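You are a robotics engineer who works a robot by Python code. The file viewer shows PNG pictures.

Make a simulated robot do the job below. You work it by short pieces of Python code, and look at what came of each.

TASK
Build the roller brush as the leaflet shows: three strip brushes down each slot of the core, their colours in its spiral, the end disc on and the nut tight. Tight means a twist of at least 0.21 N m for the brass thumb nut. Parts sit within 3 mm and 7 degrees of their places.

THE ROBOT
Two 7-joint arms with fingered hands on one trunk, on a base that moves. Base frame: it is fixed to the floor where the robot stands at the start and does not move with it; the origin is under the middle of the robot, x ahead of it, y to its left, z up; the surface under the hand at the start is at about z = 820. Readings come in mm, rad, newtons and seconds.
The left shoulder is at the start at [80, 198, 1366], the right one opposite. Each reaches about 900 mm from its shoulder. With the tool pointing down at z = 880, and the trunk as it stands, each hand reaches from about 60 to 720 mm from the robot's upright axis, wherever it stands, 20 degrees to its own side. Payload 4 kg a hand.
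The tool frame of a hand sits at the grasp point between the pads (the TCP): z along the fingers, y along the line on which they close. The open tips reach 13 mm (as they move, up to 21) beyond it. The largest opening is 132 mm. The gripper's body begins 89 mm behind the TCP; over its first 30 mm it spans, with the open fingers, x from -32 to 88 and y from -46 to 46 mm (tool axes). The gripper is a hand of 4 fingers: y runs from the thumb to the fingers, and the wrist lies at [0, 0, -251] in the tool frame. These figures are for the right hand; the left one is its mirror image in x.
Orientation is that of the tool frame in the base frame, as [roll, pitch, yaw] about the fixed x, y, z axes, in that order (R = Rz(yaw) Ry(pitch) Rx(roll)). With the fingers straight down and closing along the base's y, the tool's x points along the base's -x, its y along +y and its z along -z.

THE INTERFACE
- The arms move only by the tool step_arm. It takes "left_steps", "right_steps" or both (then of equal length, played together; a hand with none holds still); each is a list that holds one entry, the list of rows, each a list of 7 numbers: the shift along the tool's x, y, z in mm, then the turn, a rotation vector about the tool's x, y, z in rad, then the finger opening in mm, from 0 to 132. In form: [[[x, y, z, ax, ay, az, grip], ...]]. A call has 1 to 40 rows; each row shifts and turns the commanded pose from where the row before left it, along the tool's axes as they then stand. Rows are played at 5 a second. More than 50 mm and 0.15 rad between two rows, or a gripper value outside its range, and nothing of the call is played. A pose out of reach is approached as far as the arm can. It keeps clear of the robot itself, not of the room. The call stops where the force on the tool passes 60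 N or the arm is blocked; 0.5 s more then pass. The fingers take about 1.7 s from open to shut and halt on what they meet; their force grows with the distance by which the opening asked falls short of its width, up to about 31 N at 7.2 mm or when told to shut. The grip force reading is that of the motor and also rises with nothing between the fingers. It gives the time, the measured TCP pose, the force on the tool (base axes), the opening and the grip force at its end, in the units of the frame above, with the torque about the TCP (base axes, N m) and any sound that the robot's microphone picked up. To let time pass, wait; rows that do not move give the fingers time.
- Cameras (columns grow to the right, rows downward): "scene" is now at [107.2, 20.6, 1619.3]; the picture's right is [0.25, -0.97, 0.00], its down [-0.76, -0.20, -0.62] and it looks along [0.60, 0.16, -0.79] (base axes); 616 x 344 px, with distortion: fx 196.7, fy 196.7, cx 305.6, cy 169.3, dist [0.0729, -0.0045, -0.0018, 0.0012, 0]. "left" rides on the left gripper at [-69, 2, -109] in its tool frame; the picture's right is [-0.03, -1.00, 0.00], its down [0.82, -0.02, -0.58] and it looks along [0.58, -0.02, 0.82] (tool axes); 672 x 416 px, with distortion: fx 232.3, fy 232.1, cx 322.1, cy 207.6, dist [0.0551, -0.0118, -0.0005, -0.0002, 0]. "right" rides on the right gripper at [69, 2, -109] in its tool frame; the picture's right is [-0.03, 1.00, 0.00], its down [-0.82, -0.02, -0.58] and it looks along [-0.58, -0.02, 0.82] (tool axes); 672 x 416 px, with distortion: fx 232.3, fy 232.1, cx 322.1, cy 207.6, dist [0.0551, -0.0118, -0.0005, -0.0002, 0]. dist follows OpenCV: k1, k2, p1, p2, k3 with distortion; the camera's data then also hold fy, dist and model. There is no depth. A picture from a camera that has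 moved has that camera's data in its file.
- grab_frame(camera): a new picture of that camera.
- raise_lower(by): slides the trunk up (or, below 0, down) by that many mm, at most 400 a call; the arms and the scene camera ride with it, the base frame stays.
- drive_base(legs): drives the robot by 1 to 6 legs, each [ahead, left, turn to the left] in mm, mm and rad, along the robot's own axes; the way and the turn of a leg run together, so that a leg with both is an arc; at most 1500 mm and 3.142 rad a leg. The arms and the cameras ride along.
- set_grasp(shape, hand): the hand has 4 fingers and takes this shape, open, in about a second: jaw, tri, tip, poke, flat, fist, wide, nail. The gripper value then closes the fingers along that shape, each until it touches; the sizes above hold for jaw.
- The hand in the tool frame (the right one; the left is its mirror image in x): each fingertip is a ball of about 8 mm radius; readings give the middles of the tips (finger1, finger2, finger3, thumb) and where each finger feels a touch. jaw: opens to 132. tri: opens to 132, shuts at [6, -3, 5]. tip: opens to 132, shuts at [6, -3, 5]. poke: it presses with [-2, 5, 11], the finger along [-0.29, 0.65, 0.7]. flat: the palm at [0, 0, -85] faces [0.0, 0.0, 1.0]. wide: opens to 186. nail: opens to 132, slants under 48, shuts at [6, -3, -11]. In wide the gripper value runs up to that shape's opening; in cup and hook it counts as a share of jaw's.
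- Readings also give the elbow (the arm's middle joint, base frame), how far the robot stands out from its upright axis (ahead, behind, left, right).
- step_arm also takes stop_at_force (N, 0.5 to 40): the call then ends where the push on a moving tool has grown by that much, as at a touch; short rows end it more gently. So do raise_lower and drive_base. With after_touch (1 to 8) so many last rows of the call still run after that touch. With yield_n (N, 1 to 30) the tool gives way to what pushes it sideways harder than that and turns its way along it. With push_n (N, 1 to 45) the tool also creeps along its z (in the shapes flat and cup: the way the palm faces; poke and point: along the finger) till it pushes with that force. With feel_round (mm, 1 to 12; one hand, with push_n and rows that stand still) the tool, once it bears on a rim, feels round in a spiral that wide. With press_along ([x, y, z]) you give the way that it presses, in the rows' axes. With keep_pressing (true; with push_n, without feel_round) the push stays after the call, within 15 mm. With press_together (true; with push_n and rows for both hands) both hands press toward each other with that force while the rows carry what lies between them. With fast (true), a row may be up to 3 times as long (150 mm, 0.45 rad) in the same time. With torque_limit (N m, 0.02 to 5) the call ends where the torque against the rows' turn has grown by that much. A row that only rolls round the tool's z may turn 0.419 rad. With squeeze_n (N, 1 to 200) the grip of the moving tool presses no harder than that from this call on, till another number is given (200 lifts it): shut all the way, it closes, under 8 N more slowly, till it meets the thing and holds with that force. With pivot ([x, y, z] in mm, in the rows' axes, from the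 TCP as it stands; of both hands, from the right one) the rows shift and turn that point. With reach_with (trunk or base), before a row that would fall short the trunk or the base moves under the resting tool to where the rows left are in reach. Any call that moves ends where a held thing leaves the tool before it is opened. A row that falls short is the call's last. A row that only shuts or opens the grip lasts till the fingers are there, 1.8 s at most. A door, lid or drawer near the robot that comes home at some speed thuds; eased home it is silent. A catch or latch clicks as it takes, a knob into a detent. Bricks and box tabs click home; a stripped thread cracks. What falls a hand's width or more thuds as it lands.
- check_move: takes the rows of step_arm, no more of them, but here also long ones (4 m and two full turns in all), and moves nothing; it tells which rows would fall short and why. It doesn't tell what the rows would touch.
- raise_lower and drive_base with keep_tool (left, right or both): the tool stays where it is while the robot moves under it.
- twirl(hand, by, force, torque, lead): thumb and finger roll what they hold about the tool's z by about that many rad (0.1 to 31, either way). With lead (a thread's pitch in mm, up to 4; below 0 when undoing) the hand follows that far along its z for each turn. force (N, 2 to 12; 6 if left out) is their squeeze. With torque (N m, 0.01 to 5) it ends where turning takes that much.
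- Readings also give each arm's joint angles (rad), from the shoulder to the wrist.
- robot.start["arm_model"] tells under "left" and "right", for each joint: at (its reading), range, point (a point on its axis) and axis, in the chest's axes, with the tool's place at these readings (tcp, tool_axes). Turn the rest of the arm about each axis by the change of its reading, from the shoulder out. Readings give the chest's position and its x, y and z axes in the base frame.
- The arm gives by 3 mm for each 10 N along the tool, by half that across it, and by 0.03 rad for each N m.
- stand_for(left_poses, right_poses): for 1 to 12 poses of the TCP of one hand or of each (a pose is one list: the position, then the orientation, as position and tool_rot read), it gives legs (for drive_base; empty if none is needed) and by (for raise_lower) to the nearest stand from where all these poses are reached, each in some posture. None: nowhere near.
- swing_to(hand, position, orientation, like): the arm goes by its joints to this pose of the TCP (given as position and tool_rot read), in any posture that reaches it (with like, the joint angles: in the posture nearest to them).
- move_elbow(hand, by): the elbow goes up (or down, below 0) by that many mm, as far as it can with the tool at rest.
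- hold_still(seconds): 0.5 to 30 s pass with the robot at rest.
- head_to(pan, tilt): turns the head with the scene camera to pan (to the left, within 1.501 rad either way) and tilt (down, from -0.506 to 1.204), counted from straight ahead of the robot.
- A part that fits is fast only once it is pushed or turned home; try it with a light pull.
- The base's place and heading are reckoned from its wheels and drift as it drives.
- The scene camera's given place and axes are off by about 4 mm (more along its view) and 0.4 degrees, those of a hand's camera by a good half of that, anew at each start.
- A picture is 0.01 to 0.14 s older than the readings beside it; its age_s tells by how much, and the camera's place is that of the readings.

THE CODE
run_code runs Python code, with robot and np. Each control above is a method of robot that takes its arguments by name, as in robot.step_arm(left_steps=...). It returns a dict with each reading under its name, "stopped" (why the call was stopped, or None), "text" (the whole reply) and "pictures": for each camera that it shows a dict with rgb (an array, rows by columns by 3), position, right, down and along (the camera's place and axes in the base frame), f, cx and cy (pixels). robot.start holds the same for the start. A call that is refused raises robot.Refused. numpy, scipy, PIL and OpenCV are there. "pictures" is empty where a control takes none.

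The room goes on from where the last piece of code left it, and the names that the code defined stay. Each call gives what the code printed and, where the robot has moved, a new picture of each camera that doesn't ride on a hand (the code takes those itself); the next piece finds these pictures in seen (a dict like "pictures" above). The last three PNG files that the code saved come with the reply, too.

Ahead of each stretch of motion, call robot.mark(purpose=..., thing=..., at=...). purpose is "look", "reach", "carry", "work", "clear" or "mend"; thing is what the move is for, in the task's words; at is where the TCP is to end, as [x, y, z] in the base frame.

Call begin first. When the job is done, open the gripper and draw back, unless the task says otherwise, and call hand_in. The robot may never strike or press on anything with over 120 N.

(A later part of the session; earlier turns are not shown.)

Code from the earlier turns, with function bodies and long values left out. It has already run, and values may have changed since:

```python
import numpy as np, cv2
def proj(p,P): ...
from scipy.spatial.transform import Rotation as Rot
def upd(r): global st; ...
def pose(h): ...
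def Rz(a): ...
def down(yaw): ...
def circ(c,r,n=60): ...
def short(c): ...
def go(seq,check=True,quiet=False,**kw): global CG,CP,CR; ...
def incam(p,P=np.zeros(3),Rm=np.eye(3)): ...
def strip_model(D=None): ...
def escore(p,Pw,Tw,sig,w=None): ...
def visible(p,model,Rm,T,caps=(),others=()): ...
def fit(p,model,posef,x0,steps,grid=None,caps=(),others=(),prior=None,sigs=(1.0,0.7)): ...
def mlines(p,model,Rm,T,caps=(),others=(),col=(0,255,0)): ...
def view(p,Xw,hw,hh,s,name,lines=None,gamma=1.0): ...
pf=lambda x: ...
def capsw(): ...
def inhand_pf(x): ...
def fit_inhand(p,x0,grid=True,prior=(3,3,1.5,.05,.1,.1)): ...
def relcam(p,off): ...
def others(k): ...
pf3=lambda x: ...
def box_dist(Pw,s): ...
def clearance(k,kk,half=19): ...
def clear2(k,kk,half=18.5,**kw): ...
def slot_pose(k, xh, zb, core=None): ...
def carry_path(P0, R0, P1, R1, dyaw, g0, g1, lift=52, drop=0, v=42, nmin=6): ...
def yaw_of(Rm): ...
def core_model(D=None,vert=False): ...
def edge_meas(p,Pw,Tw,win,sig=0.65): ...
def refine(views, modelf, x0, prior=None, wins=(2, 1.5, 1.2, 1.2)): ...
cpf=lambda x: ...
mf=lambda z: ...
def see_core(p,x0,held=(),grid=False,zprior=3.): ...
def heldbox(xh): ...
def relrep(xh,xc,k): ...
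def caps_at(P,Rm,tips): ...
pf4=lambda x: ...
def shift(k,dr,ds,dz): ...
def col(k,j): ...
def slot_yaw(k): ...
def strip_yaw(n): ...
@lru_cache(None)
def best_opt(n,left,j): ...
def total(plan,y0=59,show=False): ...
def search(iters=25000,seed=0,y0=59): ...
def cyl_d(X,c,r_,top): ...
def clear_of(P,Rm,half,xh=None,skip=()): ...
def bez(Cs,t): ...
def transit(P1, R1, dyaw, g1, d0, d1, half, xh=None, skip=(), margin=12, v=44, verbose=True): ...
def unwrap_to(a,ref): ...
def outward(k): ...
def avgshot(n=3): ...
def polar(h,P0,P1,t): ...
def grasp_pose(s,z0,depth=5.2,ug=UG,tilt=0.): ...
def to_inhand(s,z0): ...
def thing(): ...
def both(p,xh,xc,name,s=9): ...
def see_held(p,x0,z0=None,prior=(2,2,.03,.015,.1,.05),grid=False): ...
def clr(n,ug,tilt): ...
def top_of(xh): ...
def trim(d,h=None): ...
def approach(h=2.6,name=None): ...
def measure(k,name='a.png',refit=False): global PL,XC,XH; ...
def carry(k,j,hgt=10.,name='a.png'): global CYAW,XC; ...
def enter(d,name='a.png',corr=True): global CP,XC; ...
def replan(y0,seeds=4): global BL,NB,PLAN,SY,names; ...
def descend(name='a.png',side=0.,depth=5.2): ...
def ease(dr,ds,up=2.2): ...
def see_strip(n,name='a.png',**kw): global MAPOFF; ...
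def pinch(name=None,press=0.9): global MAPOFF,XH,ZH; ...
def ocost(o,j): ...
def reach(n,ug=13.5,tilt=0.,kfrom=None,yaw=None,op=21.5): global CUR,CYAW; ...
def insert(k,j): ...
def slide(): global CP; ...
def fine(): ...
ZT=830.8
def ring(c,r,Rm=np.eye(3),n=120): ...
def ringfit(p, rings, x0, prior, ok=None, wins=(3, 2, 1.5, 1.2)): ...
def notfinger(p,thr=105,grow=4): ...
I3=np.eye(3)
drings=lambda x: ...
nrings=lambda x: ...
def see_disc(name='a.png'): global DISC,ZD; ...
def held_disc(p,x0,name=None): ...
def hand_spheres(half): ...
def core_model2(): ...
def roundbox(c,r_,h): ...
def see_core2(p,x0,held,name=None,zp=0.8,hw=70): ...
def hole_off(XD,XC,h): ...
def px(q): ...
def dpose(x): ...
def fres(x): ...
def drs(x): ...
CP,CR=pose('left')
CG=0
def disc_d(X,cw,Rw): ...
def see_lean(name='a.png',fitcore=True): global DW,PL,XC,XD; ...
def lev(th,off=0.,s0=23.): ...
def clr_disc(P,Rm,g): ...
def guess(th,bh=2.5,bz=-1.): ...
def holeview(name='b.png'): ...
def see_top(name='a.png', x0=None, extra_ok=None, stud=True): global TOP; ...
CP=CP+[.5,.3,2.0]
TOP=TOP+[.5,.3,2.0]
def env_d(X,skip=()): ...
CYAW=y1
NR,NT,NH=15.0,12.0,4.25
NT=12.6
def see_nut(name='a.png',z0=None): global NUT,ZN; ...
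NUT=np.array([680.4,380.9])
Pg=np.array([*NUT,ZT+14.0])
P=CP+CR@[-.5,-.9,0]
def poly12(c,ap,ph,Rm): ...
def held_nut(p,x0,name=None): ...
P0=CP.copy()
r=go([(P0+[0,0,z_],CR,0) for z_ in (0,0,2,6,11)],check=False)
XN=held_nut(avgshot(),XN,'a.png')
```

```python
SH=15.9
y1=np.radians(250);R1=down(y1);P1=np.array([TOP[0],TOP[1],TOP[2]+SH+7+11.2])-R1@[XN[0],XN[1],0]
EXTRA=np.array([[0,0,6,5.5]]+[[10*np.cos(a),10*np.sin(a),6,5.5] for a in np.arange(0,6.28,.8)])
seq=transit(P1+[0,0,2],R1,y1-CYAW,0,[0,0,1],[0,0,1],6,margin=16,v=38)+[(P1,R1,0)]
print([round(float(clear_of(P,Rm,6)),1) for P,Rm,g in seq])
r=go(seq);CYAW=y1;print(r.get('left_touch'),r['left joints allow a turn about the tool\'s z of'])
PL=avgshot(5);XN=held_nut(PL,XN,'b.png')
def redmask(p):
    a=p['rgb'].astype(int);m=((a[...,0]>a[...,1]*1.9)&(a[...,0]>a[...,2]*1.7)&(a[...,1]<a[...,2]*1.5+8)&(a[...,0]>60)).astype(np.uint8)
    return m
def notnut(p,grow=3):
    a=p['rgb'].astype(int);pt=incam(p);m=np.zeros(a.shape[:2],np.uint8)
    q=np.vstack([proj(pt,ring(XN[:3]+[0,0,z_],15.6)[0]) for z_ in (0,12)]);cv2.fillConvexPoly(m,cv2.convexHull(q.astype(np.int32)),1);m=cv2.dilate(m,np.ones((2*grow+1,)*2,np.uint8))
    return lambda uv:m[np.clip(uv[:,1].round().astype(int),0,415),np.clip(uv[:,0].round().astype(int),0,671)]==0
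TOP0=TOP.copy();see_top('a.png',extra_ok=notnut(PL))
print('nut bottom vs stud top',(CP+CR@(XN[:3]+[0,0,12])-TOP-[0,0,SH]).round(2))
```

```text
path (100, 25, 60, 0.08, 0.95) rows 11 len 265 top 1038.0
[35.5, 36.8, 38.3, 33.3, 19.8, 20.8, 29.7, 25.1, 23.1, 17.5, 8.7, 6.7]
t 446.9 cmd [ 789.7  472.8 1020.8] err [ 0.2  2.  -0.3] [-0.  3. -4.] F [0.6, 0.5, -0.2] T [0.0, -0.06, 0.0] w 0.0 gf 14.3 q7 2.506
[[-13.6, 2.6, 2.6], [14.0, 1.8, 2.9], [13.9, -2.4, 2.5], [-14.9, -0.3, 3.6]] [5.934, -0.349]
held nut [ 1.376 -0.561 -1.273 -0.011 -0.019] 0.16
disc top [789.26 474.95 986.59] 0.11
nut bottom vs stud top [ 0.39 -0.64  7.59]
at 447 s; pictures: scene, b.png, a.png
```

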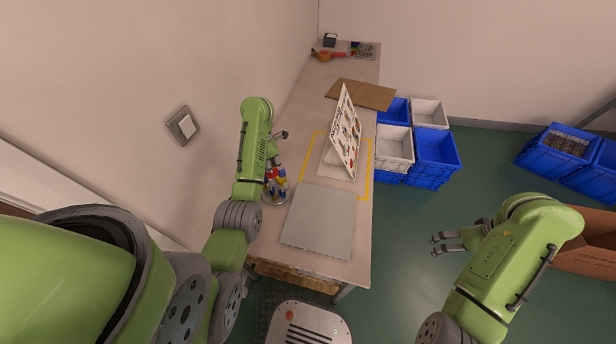

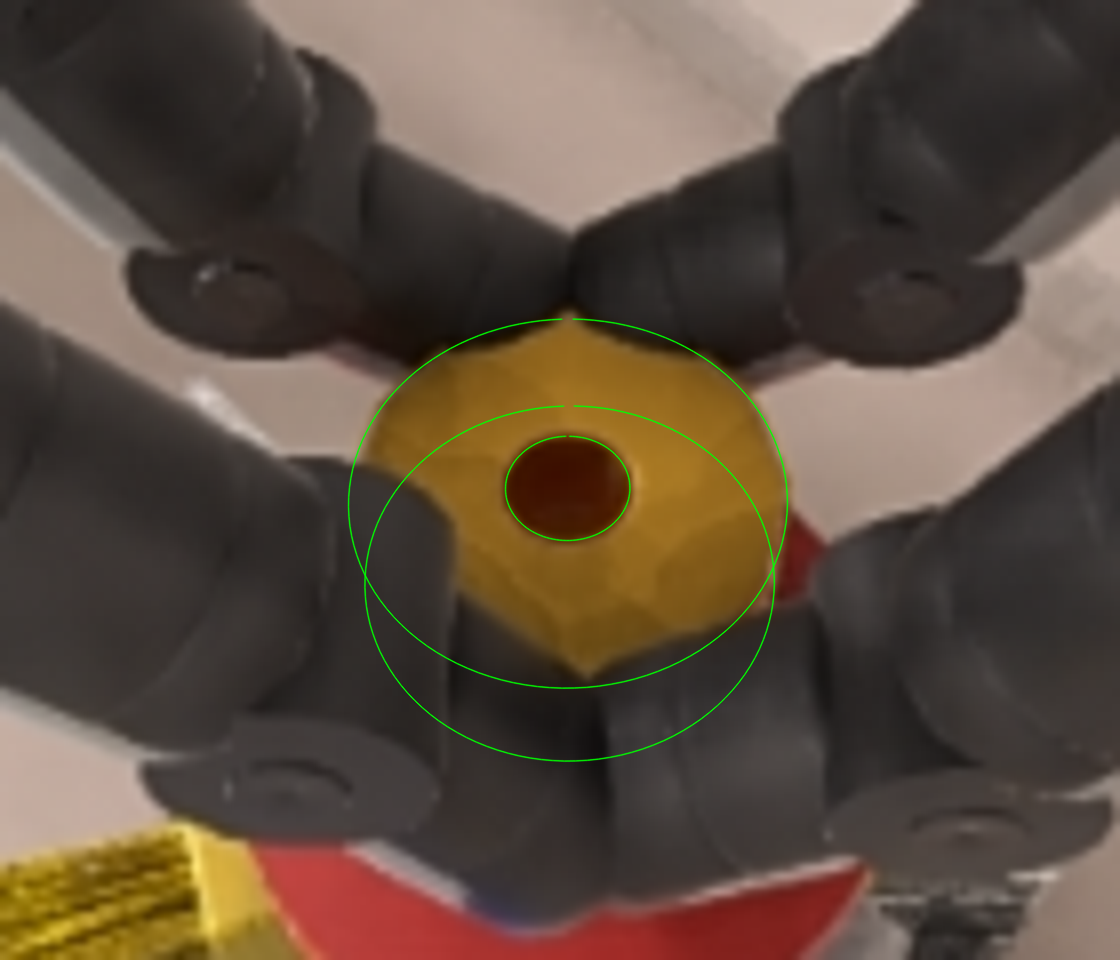

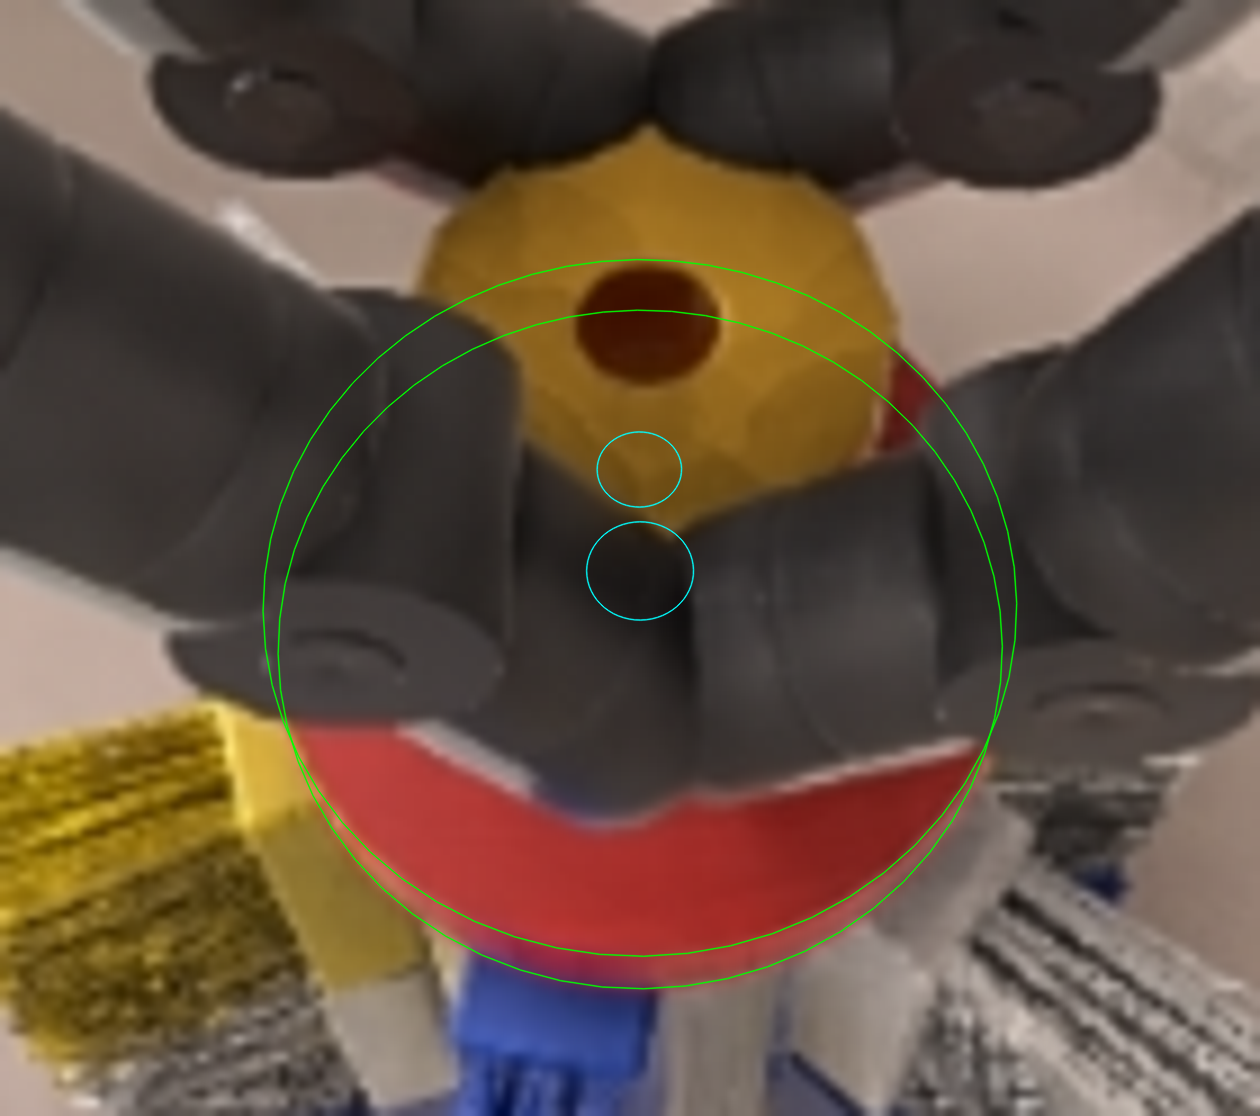

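```python
d=CP+CR@(XN[:3]+[0,0,12])-TOP-[0,0,SH];P=CP-[.7*d[0],.7*d[1],d[2]]
r=go([(P+[0,0,z_],CR,0) for z_ in (4.5,2.2,1,0,-1,-2,-3,-4,-5,-6,-7)],check=False,stop_at_force=2.5)
print(r.get('left_touch'),r['left_position'])
if r['stopped'] is not None: CP=np.array([P[0],P[1],r['left_position'][2]+.4])
def nutlook():
    global PL,XN
    PL=avgshot(5);XN=held_nut(PL,XN,'b.png');see_top('a.png',extra_ok=notnut(PL))
    d=CP+CR@(XN[:3]+[0,0,12])-TOP-[0,0,SH];print('nut bottom vs stud top',d.round(2));return d
d=nutlook()
```

```text
!! commanded pose uncertain: stopped in row 5 (left hand): the force on the tool changed by as much as was asked; the commanded pose now lies on the row's line, as far along as the tool got
t 448.4 cmd [ 789.7  472.8 1020.8] err [-0.2  0.1 -6.1] [-0.  3. -4.] F [-0.1, -0.4, 0.0] T [0.01, -0.01, -0.01] w 0.0 gf 14.2 q7 2.564
["stopped in row 5 (left hand): the force on the tool changed by as much as was asked; the commanded pose now lies on the row's line, as far along as the tool got"]
[[-14.0, 3.3, 3.1], [14.0, 1.7, 3.2], [14.9, -3.9, 3.1], [-14.9, 0.2, 2.8]] [789.5, 472.9, 1014.7]
held nut [ 1.289 -0.499 -1.504 -0.013 -0.015] 0.15
disc top [789.02 476.   986.37] 0.14
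nut bottom vs stud top [ 0.39 -1.34  2.33]
at 448 s; pictures: scene, b.png, a.png
```

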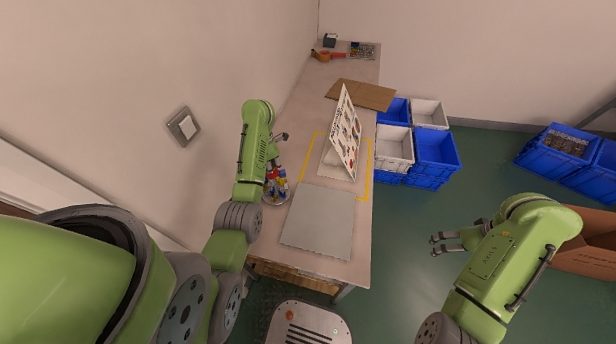

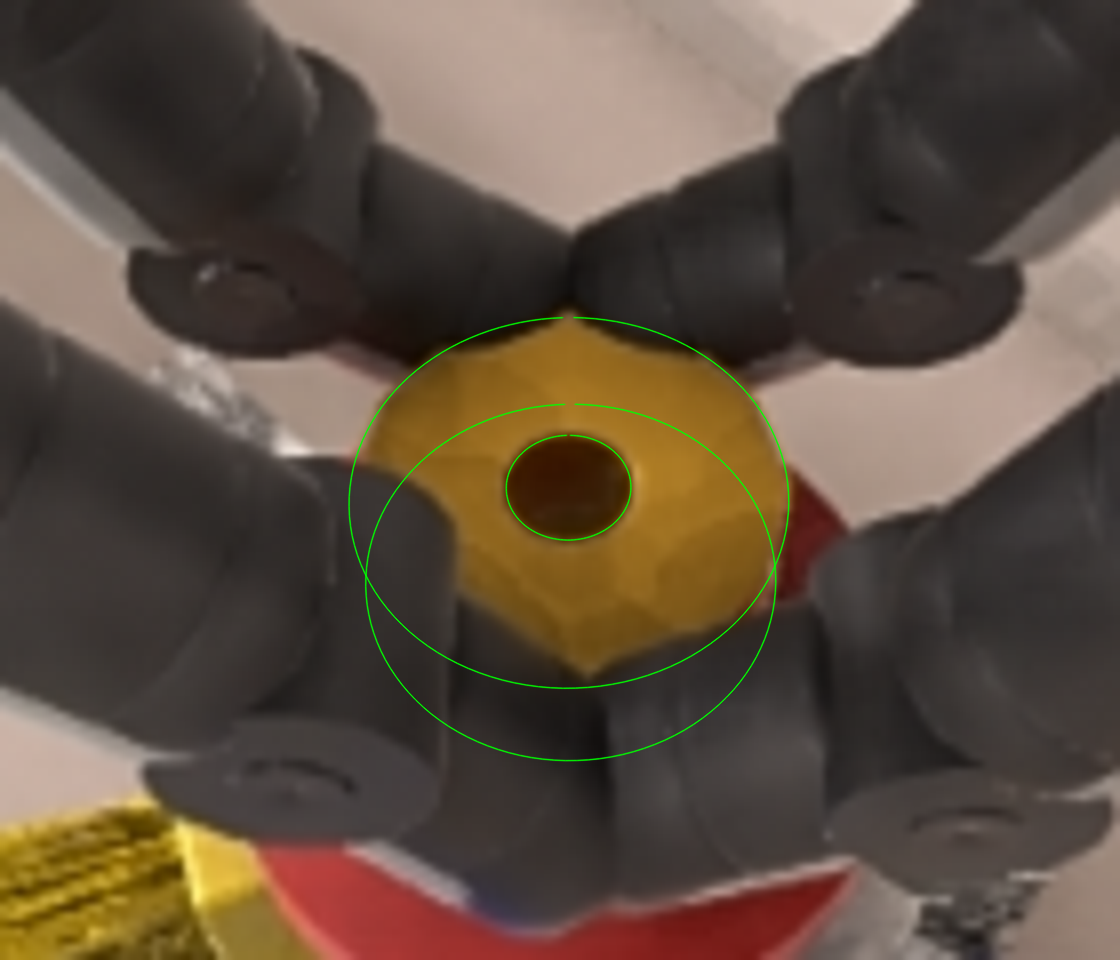

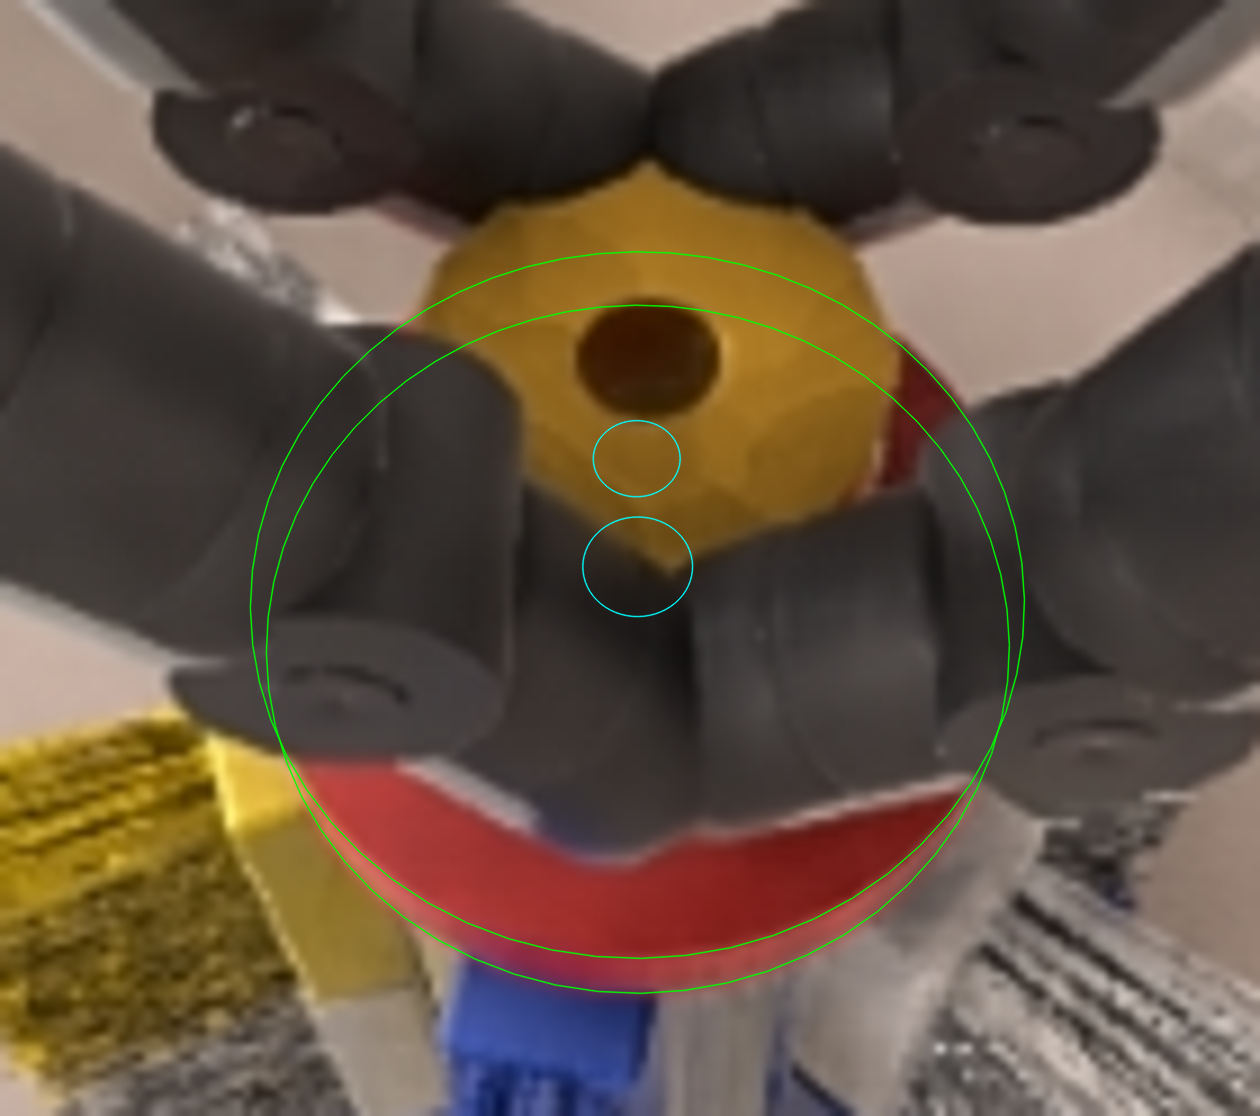

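```python
P=CP-[.75*d[0],.75*d[1],0]
r=go([(P-[0,0,z_],CR,0) for z_ in (0,.8,1.6,2.4,3.2,4,5,6,7)],check=False,stop_at_force=3)
print(r.get('left_touch'),r['left_position'])
if r['stopped'] is not None: CP=np.array([P[0],P[1],r['left_position'][2]+.4])
d=nutlook()
```

```text
t 450.7 cmd [ 789.1  474.3 1008.1] err [-0.5  0.6 -1.2] [-0.  3. -4.] F [-0.8, 1.8, -0.9] T [0.02, 0.0, -0.04] w 0.0 gf 13.8 q7 2.58
[[-14.0, 2.6, 3.0], [14.2, 1.9, 2.8], [14.3, -2.9, 2.8], [-15.1, -0.2, 2.7]] [788.6, 474.9, 1006.9]
held nut [ 1.038 -0.596 -1.8   -0.009 -0.011] 0.16
disc top [789.33 475.19 987.45] 0.18
nut bottom vs stud top [-0.39  0.27 -5.45]
at 451 s; pictures: scene, b.png, a.png
```

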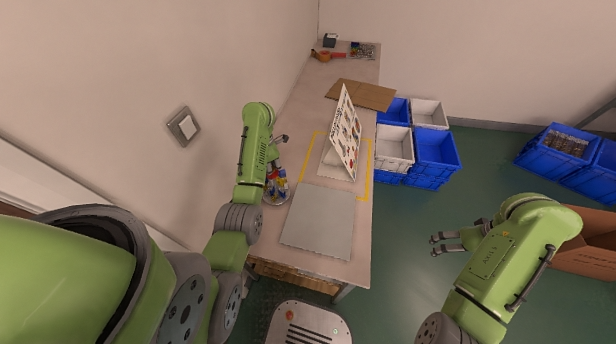

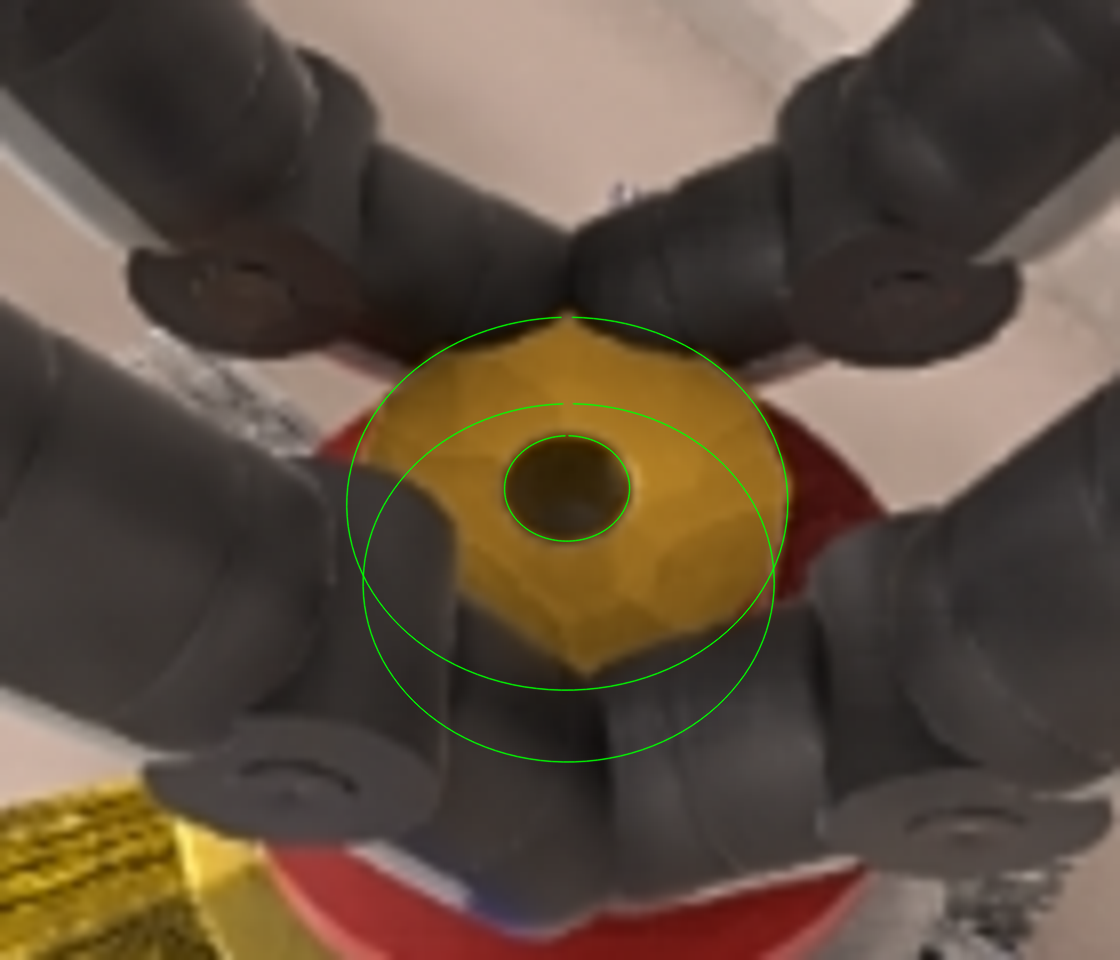

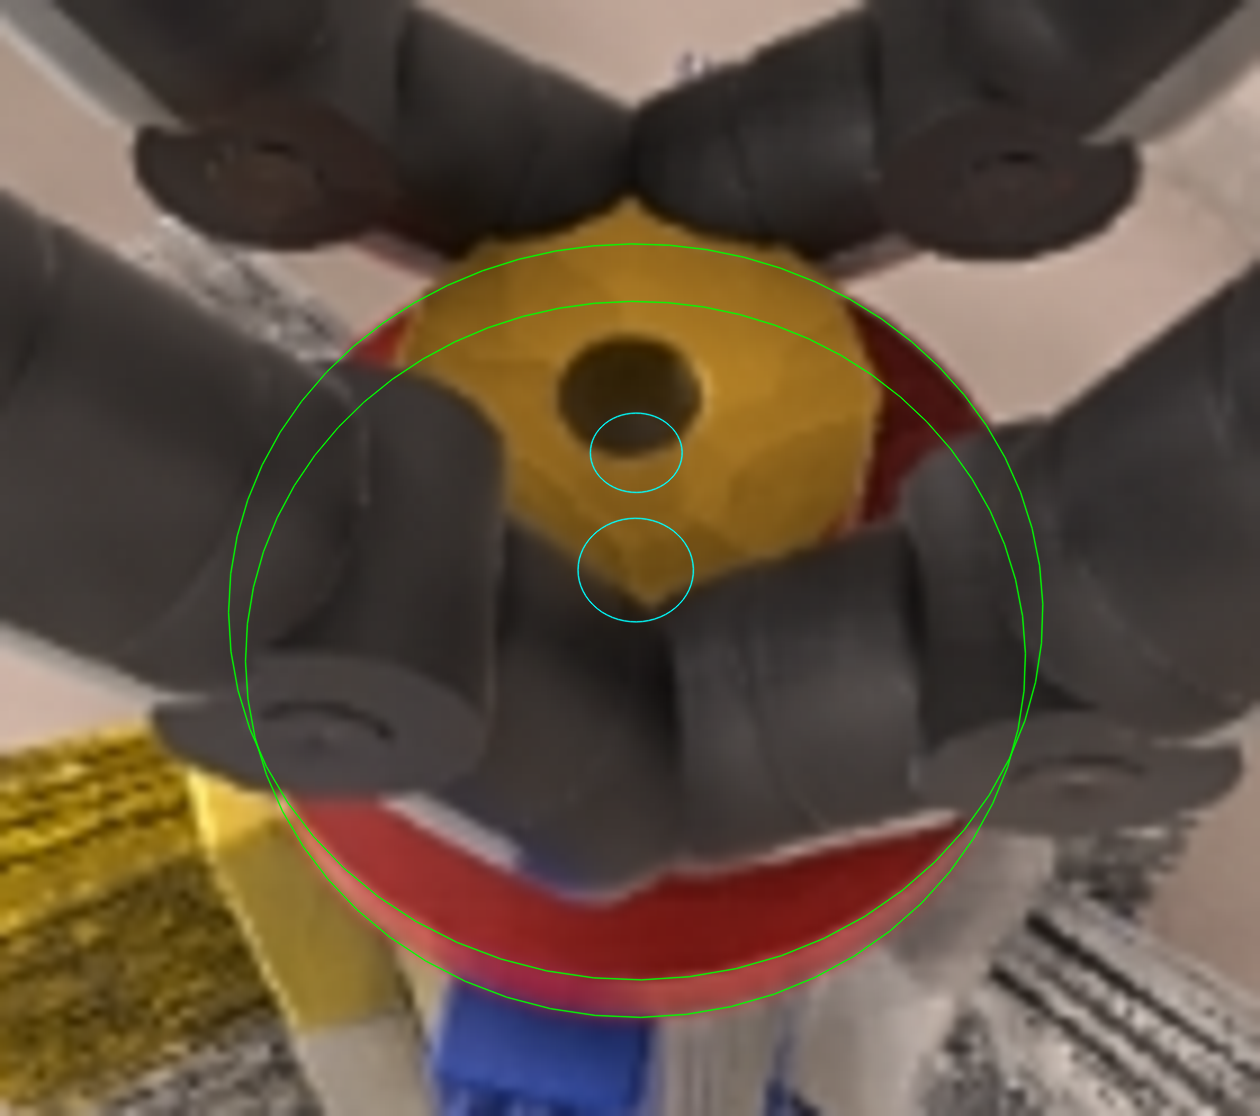

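```python
P=CP+[-.2,.3,0]
r=go([(P-[0,0,z_],CR,0) for z_ in (1,2,3,4,5,6,7,8,9)],check=False,stop_at_force=3)
print(r.get('left_touch'),r['left_position'])
if r['stopped'] is not None: CP=np.array([P[0],P[1],r['left_position'][2]+.6])
d=nutlook()
```

```text
!! commanded pose uncertain: stopped in row 5 (left hand): the force on the tool changed by as much as was asked; the commanded pose now lies on the row's line, as far along as the tool got
t 452.2 cmd [ 789.1  474.3 1008.1] err [ 0.5  1.6 -3.6] [-0.  3. -4.] F [0.8, 0.4, -2.0] T [0.04, 0.0, -0.03] w 0.0 gf 13.6 q7 2.587
["stopped in row 5 (left hand): the force on the tool changed by as much as was asked; the commanded pose now lies on the row's line, as far along as the tool got"]
[[-13.9, 3.1, 2.9], [14.2, 2.3, 2.9], [14.0, -2.6, 2.6], [-15.0, 0.2, 3.5]] [789.6, 475.9, 1004.5]
held nut [ 0.451 -0.497 -2.54  -0.01   0.007] 0.13
disc top [788.99 474.91 987.71] 0.19
nut bottom vs stud top [-0.35  0.26 -7.97]
at 452 s; pictures: scene, b.png, a.png
```

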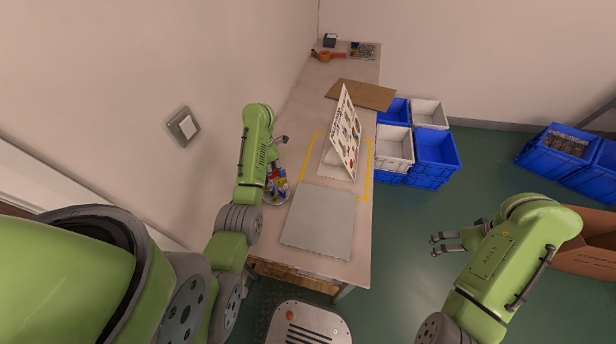

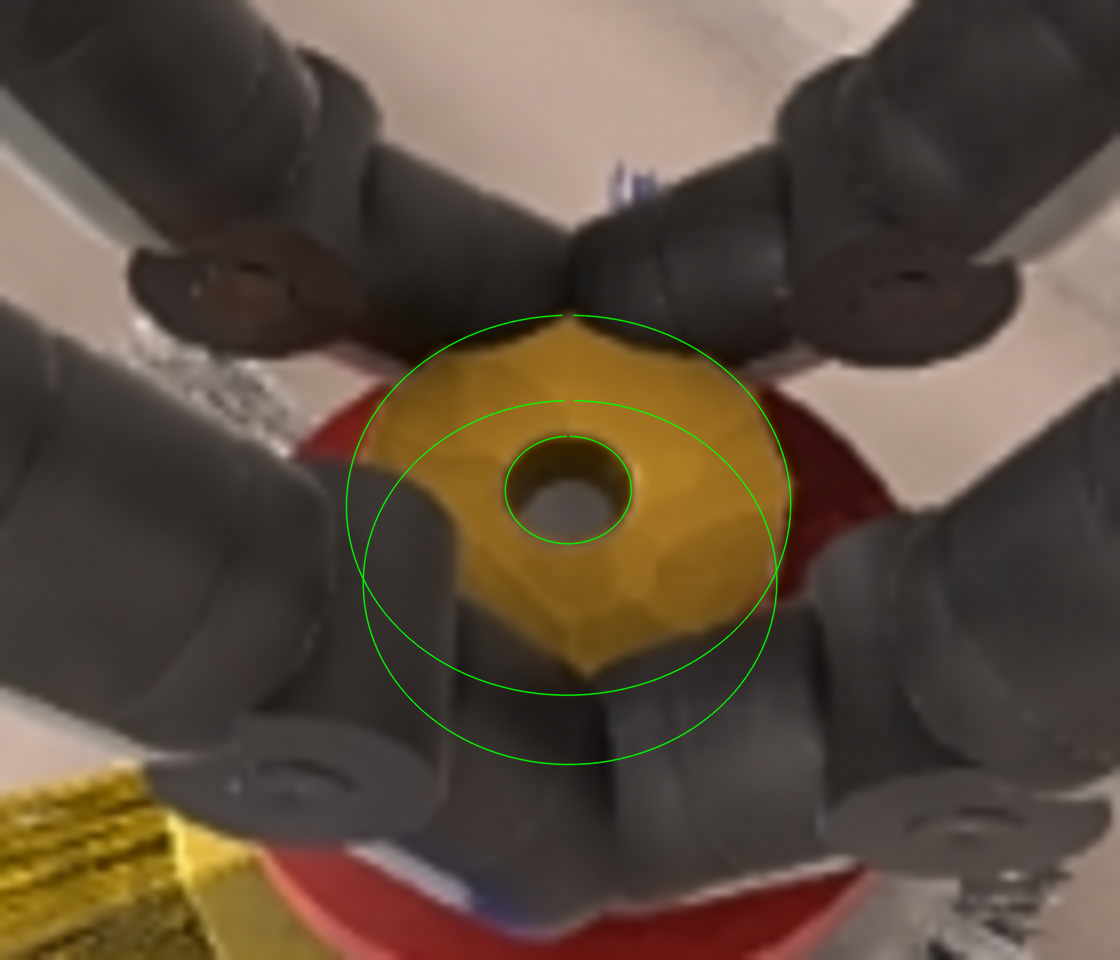

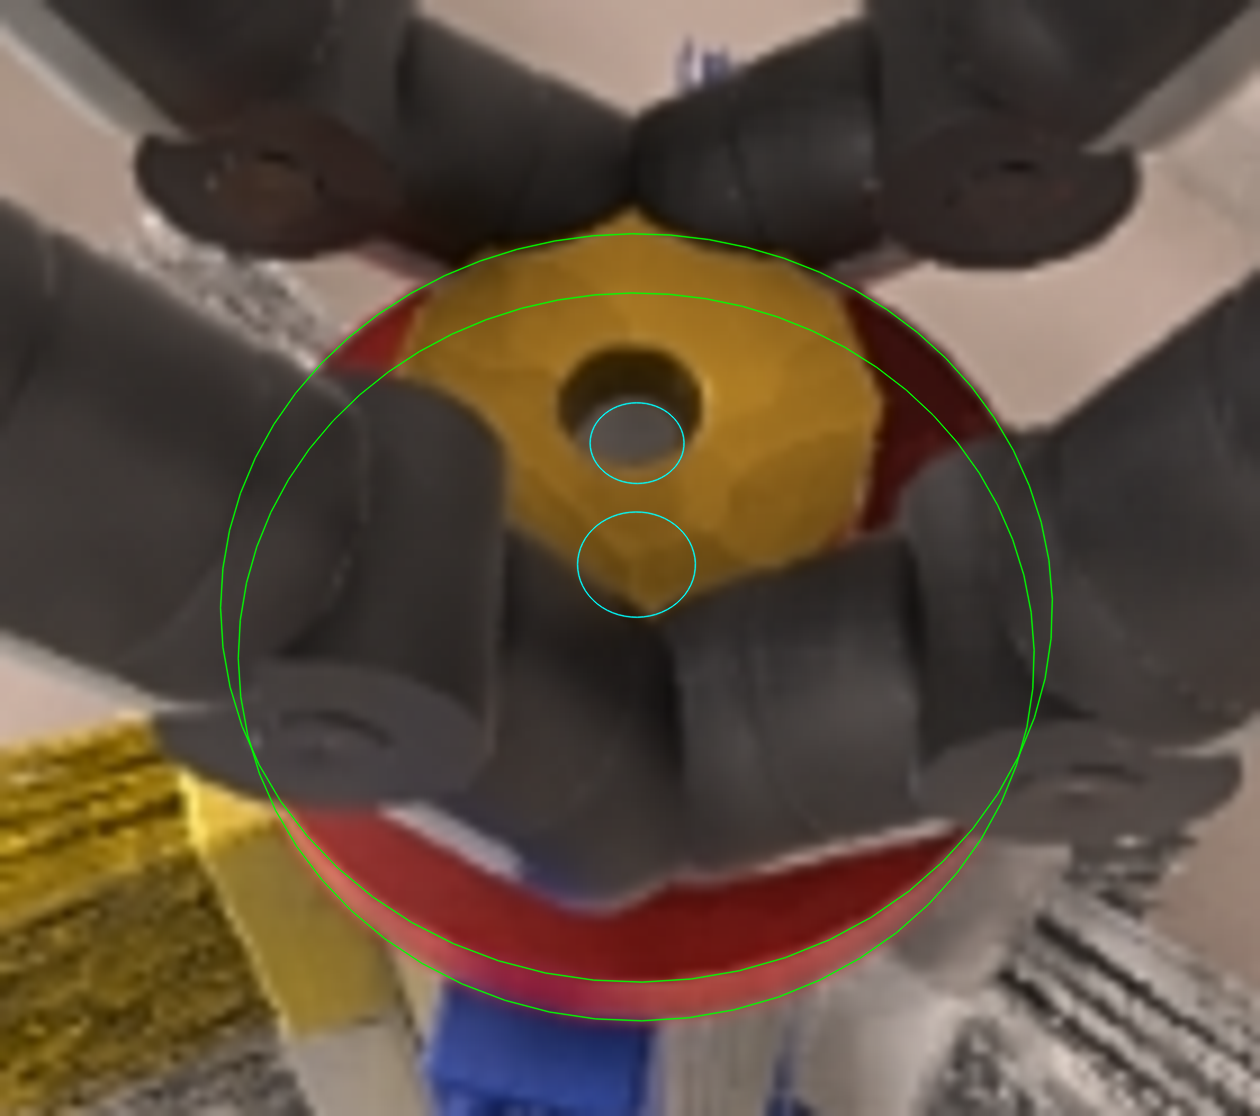

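```python
def roll(ang,grip,n=None,**kw):
    global CP,CR,CG,CYAW
    n=n or int(np.ceil(abs(ang)/0.41));rows=[[0,0,0,0,0,ang/n,grip]]*n
    c=robot.check_move(left_steps=[rows]);assert not short(c),c['text']
    r=upd(robot.step_arm(left_steps=[rows],**kw));P,Rm=pose('left')
    if r['stopped'] is None: CR=CR@Rz(ang);CYAW-=ang
    else:
        y=unwrap_to(yaw_of(Rm),CYAW-ang/2);CR=Rz(y-unwrap_to(yaw_of(CR),CYAW))@CR;CYAW=y
    CG=grip
    if 'push_n' in kw: CP=np.array([CP[0],CP[1],P[2]+.6])
    print('t',r['time'],'pos',P.round(1),'yaw',round(np.degrees(CYAW)),'rot err',(Rot.from_matrix(Rm@CR.T).as_rotvec()*1000).round(),'F',r['left_ft_force'],'T',r['left_ft_torque'],'w',r['left_gripper_width'],'gf',r['left_grip_force'],'q7',r['left_joint angles'][6],r['left joints allow a turn about the tool\'s z of'])
    ex=[l for l in r['text'].split('\n') if not l.startswith(('left_','right_','time','trunk','robot x','stands','chest','head pan','left joints allow'))]
    if ex: print(ex)
    return r
robot.mark(purpose='work',thing='brass thumb nut',at=[float(TOP[0]),float(TOP[1]),float(TOP[2]+13)])
r=roll(5.6,0,push_n=2,torque_limit=0.13);print(r.get('left_touch'))
d=nutlook()
```

```text
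t 455.5 pos [ 789.9  477.1 1002.4] yaw -71 rot err [ 3. -2. -5.] F [1.9, 0.7, 1.7] T [0.01, -0.07, 0.05] w 0.0 gf 14.4 q7 -2.519 [0.349, -5.934]
[[-13.8, 3.0, 4.5], [13.7, 1.1, 3.7], [14.0, -2.1, 2.8], [-14.7, 1.6, 1.9]]
held nut [ 0.334 -0.776 -3.025 -0.03   0.007] 0.42
disc top [788.78 474.36 987.27] 0.27
nut bottom vs stud top [-0.68  0.28 -9.15]
at 456 s; pictures: scene, b.png, a.png
```

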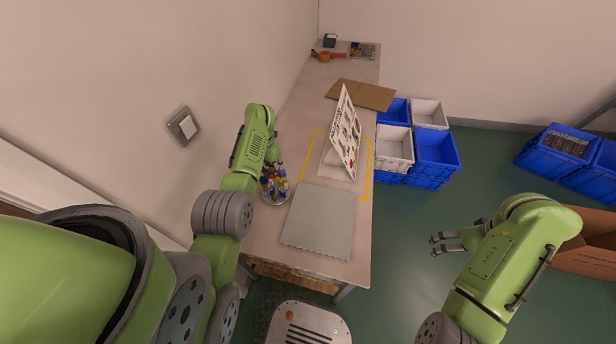

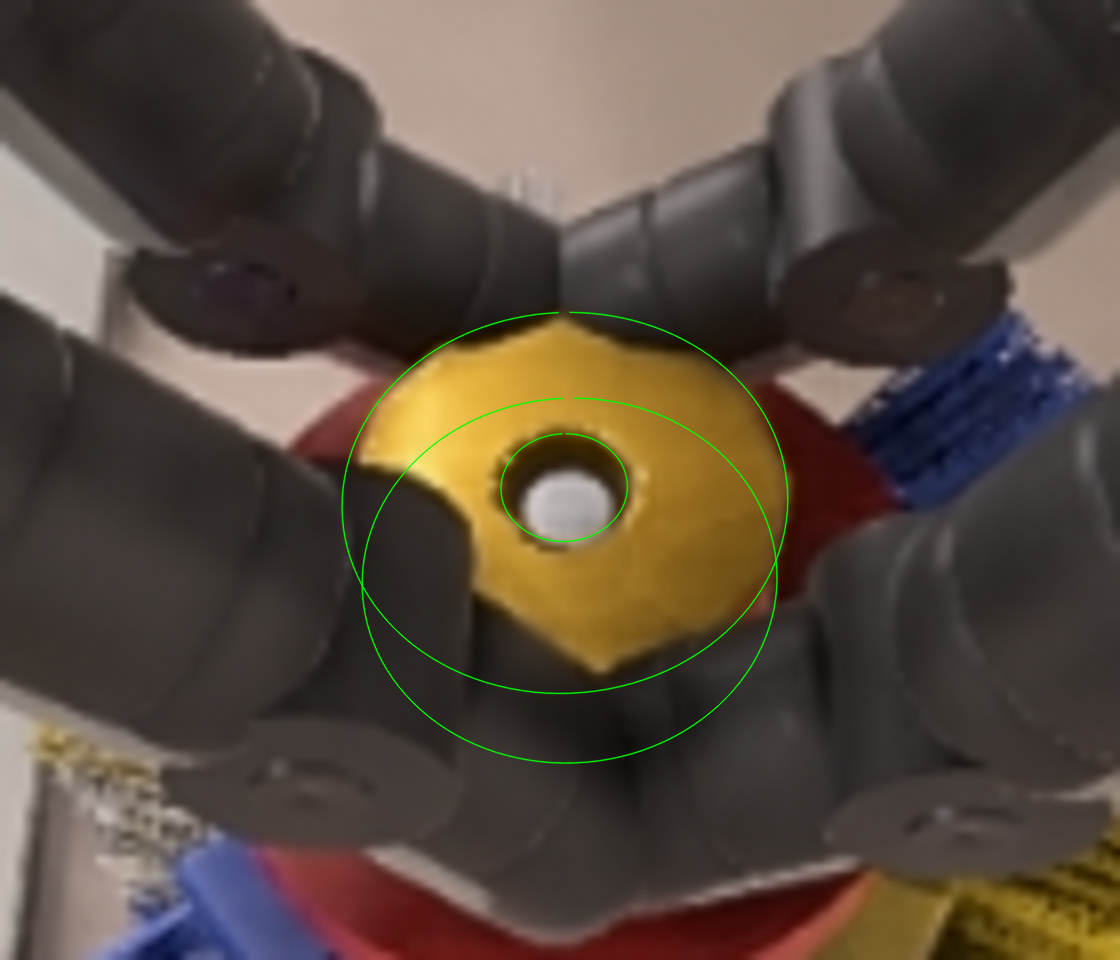

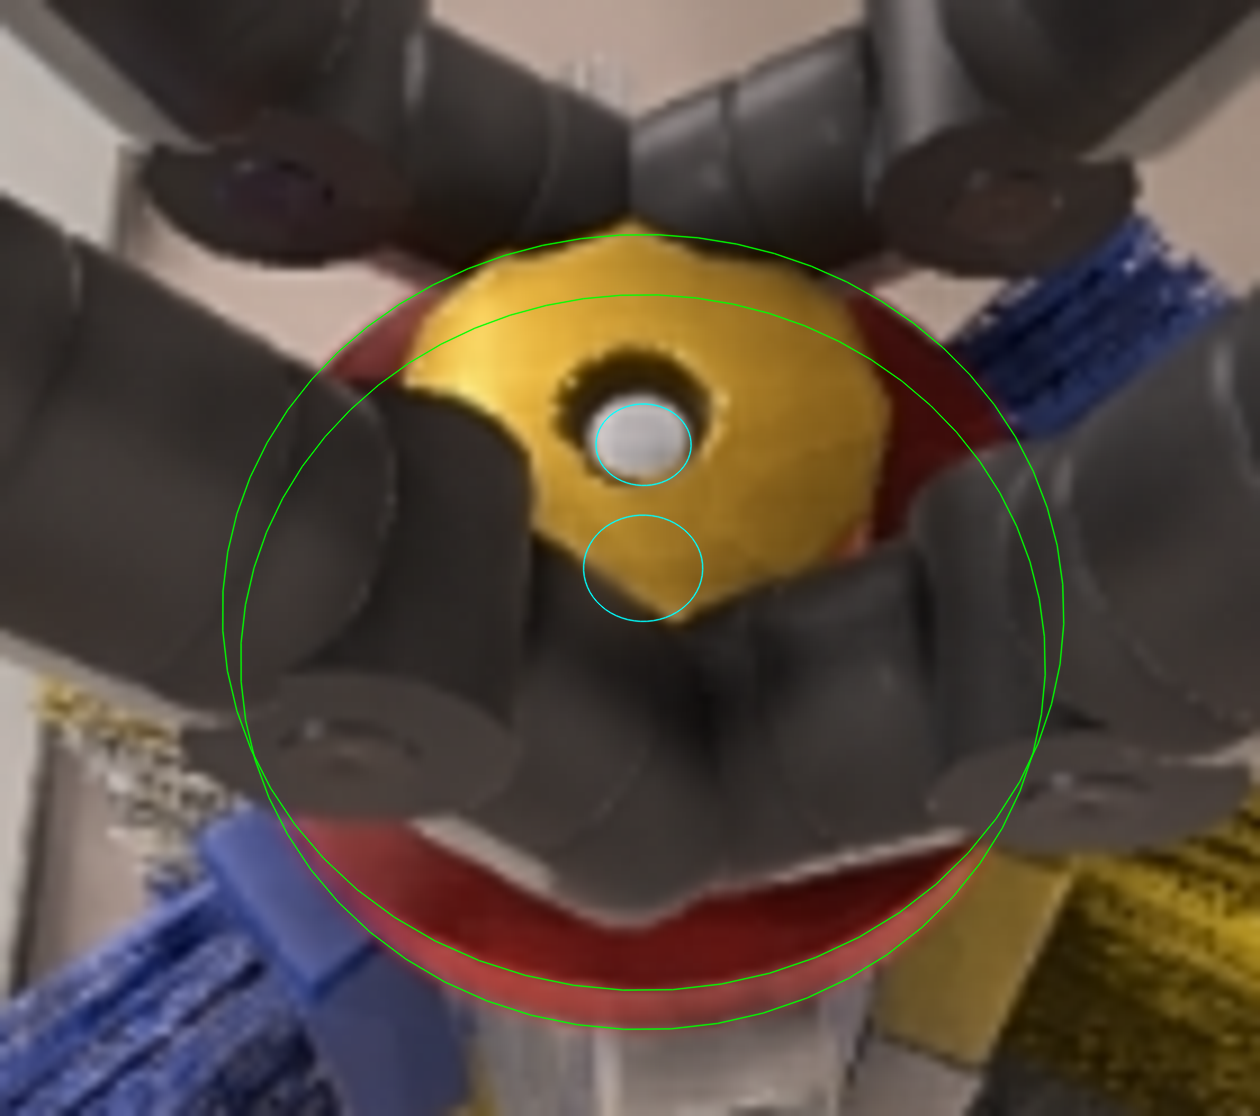

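```python
def rewind(ang,z,grip=6,op=25):
    global CP,CR,CG,CYAW
    n=int(np.ceil(ang/0.415));dxy=CR.T@np.array([*(0.5*(TOP[:2]-CP[:2])),0]);dz=CP[2]-z
    rows=[[0,0,0,0,0,0,op]]
    mv=np.hypot(np.linalg.norm(dxy),dz)>0.5
    if mv: rows+=[[dxy[0],dxy[1],dz,0,0,-0.14,op]];a=ang-.14
    else: a=ang
    n=int(np.ceil(a/0.415));rows+=[[0,0,0,0,0,-a/n,op]]*n+[[0,0,0,0,0,0,grip]]
    c=robot.check_move(left_steps=[rows]);assert not short(c),c['text']
    r=upd(robot.step_arm(left_steps=[rows]));assert r['stopped'] is None,r['text']
    if mv: CP=CP+CR@[dxy[0],dxy[1],dz]
    CR=CR@Rz(-ang);CYAW+=ang;CG=grip
    print('back: t',r['time'],r['left_position'],'F',r['left_ft_force'],'T',r['left_ft_torque'],'w',r['left_gripper_width'],'gf',r['left_grip_force'],r.get('left_touch'),r['left_fingertips'])
    return r
def nutlook(show=True):
    global PL,XN
    PL=avgshot(5);x0=XN.copy();x0[:2]=0;x0[2]=CP[2]-NZ;x0[3:]=0;XN=held_nut(PL,x0,'b.png' if show else None);see_top('a.png' if show else None,extra_ok=notnut(PL))
    d=CP+CR@XN[:3]-TOP;print('nut top over disc',d.round(2));return d
NZ=TOP[2]+18.7
r=rewind(5.6,1004.3);d=nutlook()
```

```text
back: t 461.2 [789.7, 475.8, 1003.7] F [2.4, -0.1, -0.5] T [0.01, -0.01, 0.05] w 5.1 gf 2.7 [[-13.0, 4.8, 4.2], [13.4, 4.8, 4.2], [13.6, -5.6, 3.6], [-13.3, -4.9, 4.2]] [[-17.4, 7.0, 3.0], [18.3, 8.0, 3.2], [18.6, -7.1, 3.3], [-18.5, -7.4, 3.0]]
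held nut [ 0.673 -0.132 -2.147  0.002  0.03 ] 0.15
disc top [789.25 474.91 987.59] 0.19
nut top over disc [-0.28  0.24 18.86]
at 461 s; pictures: scene, b.png, a.png
```

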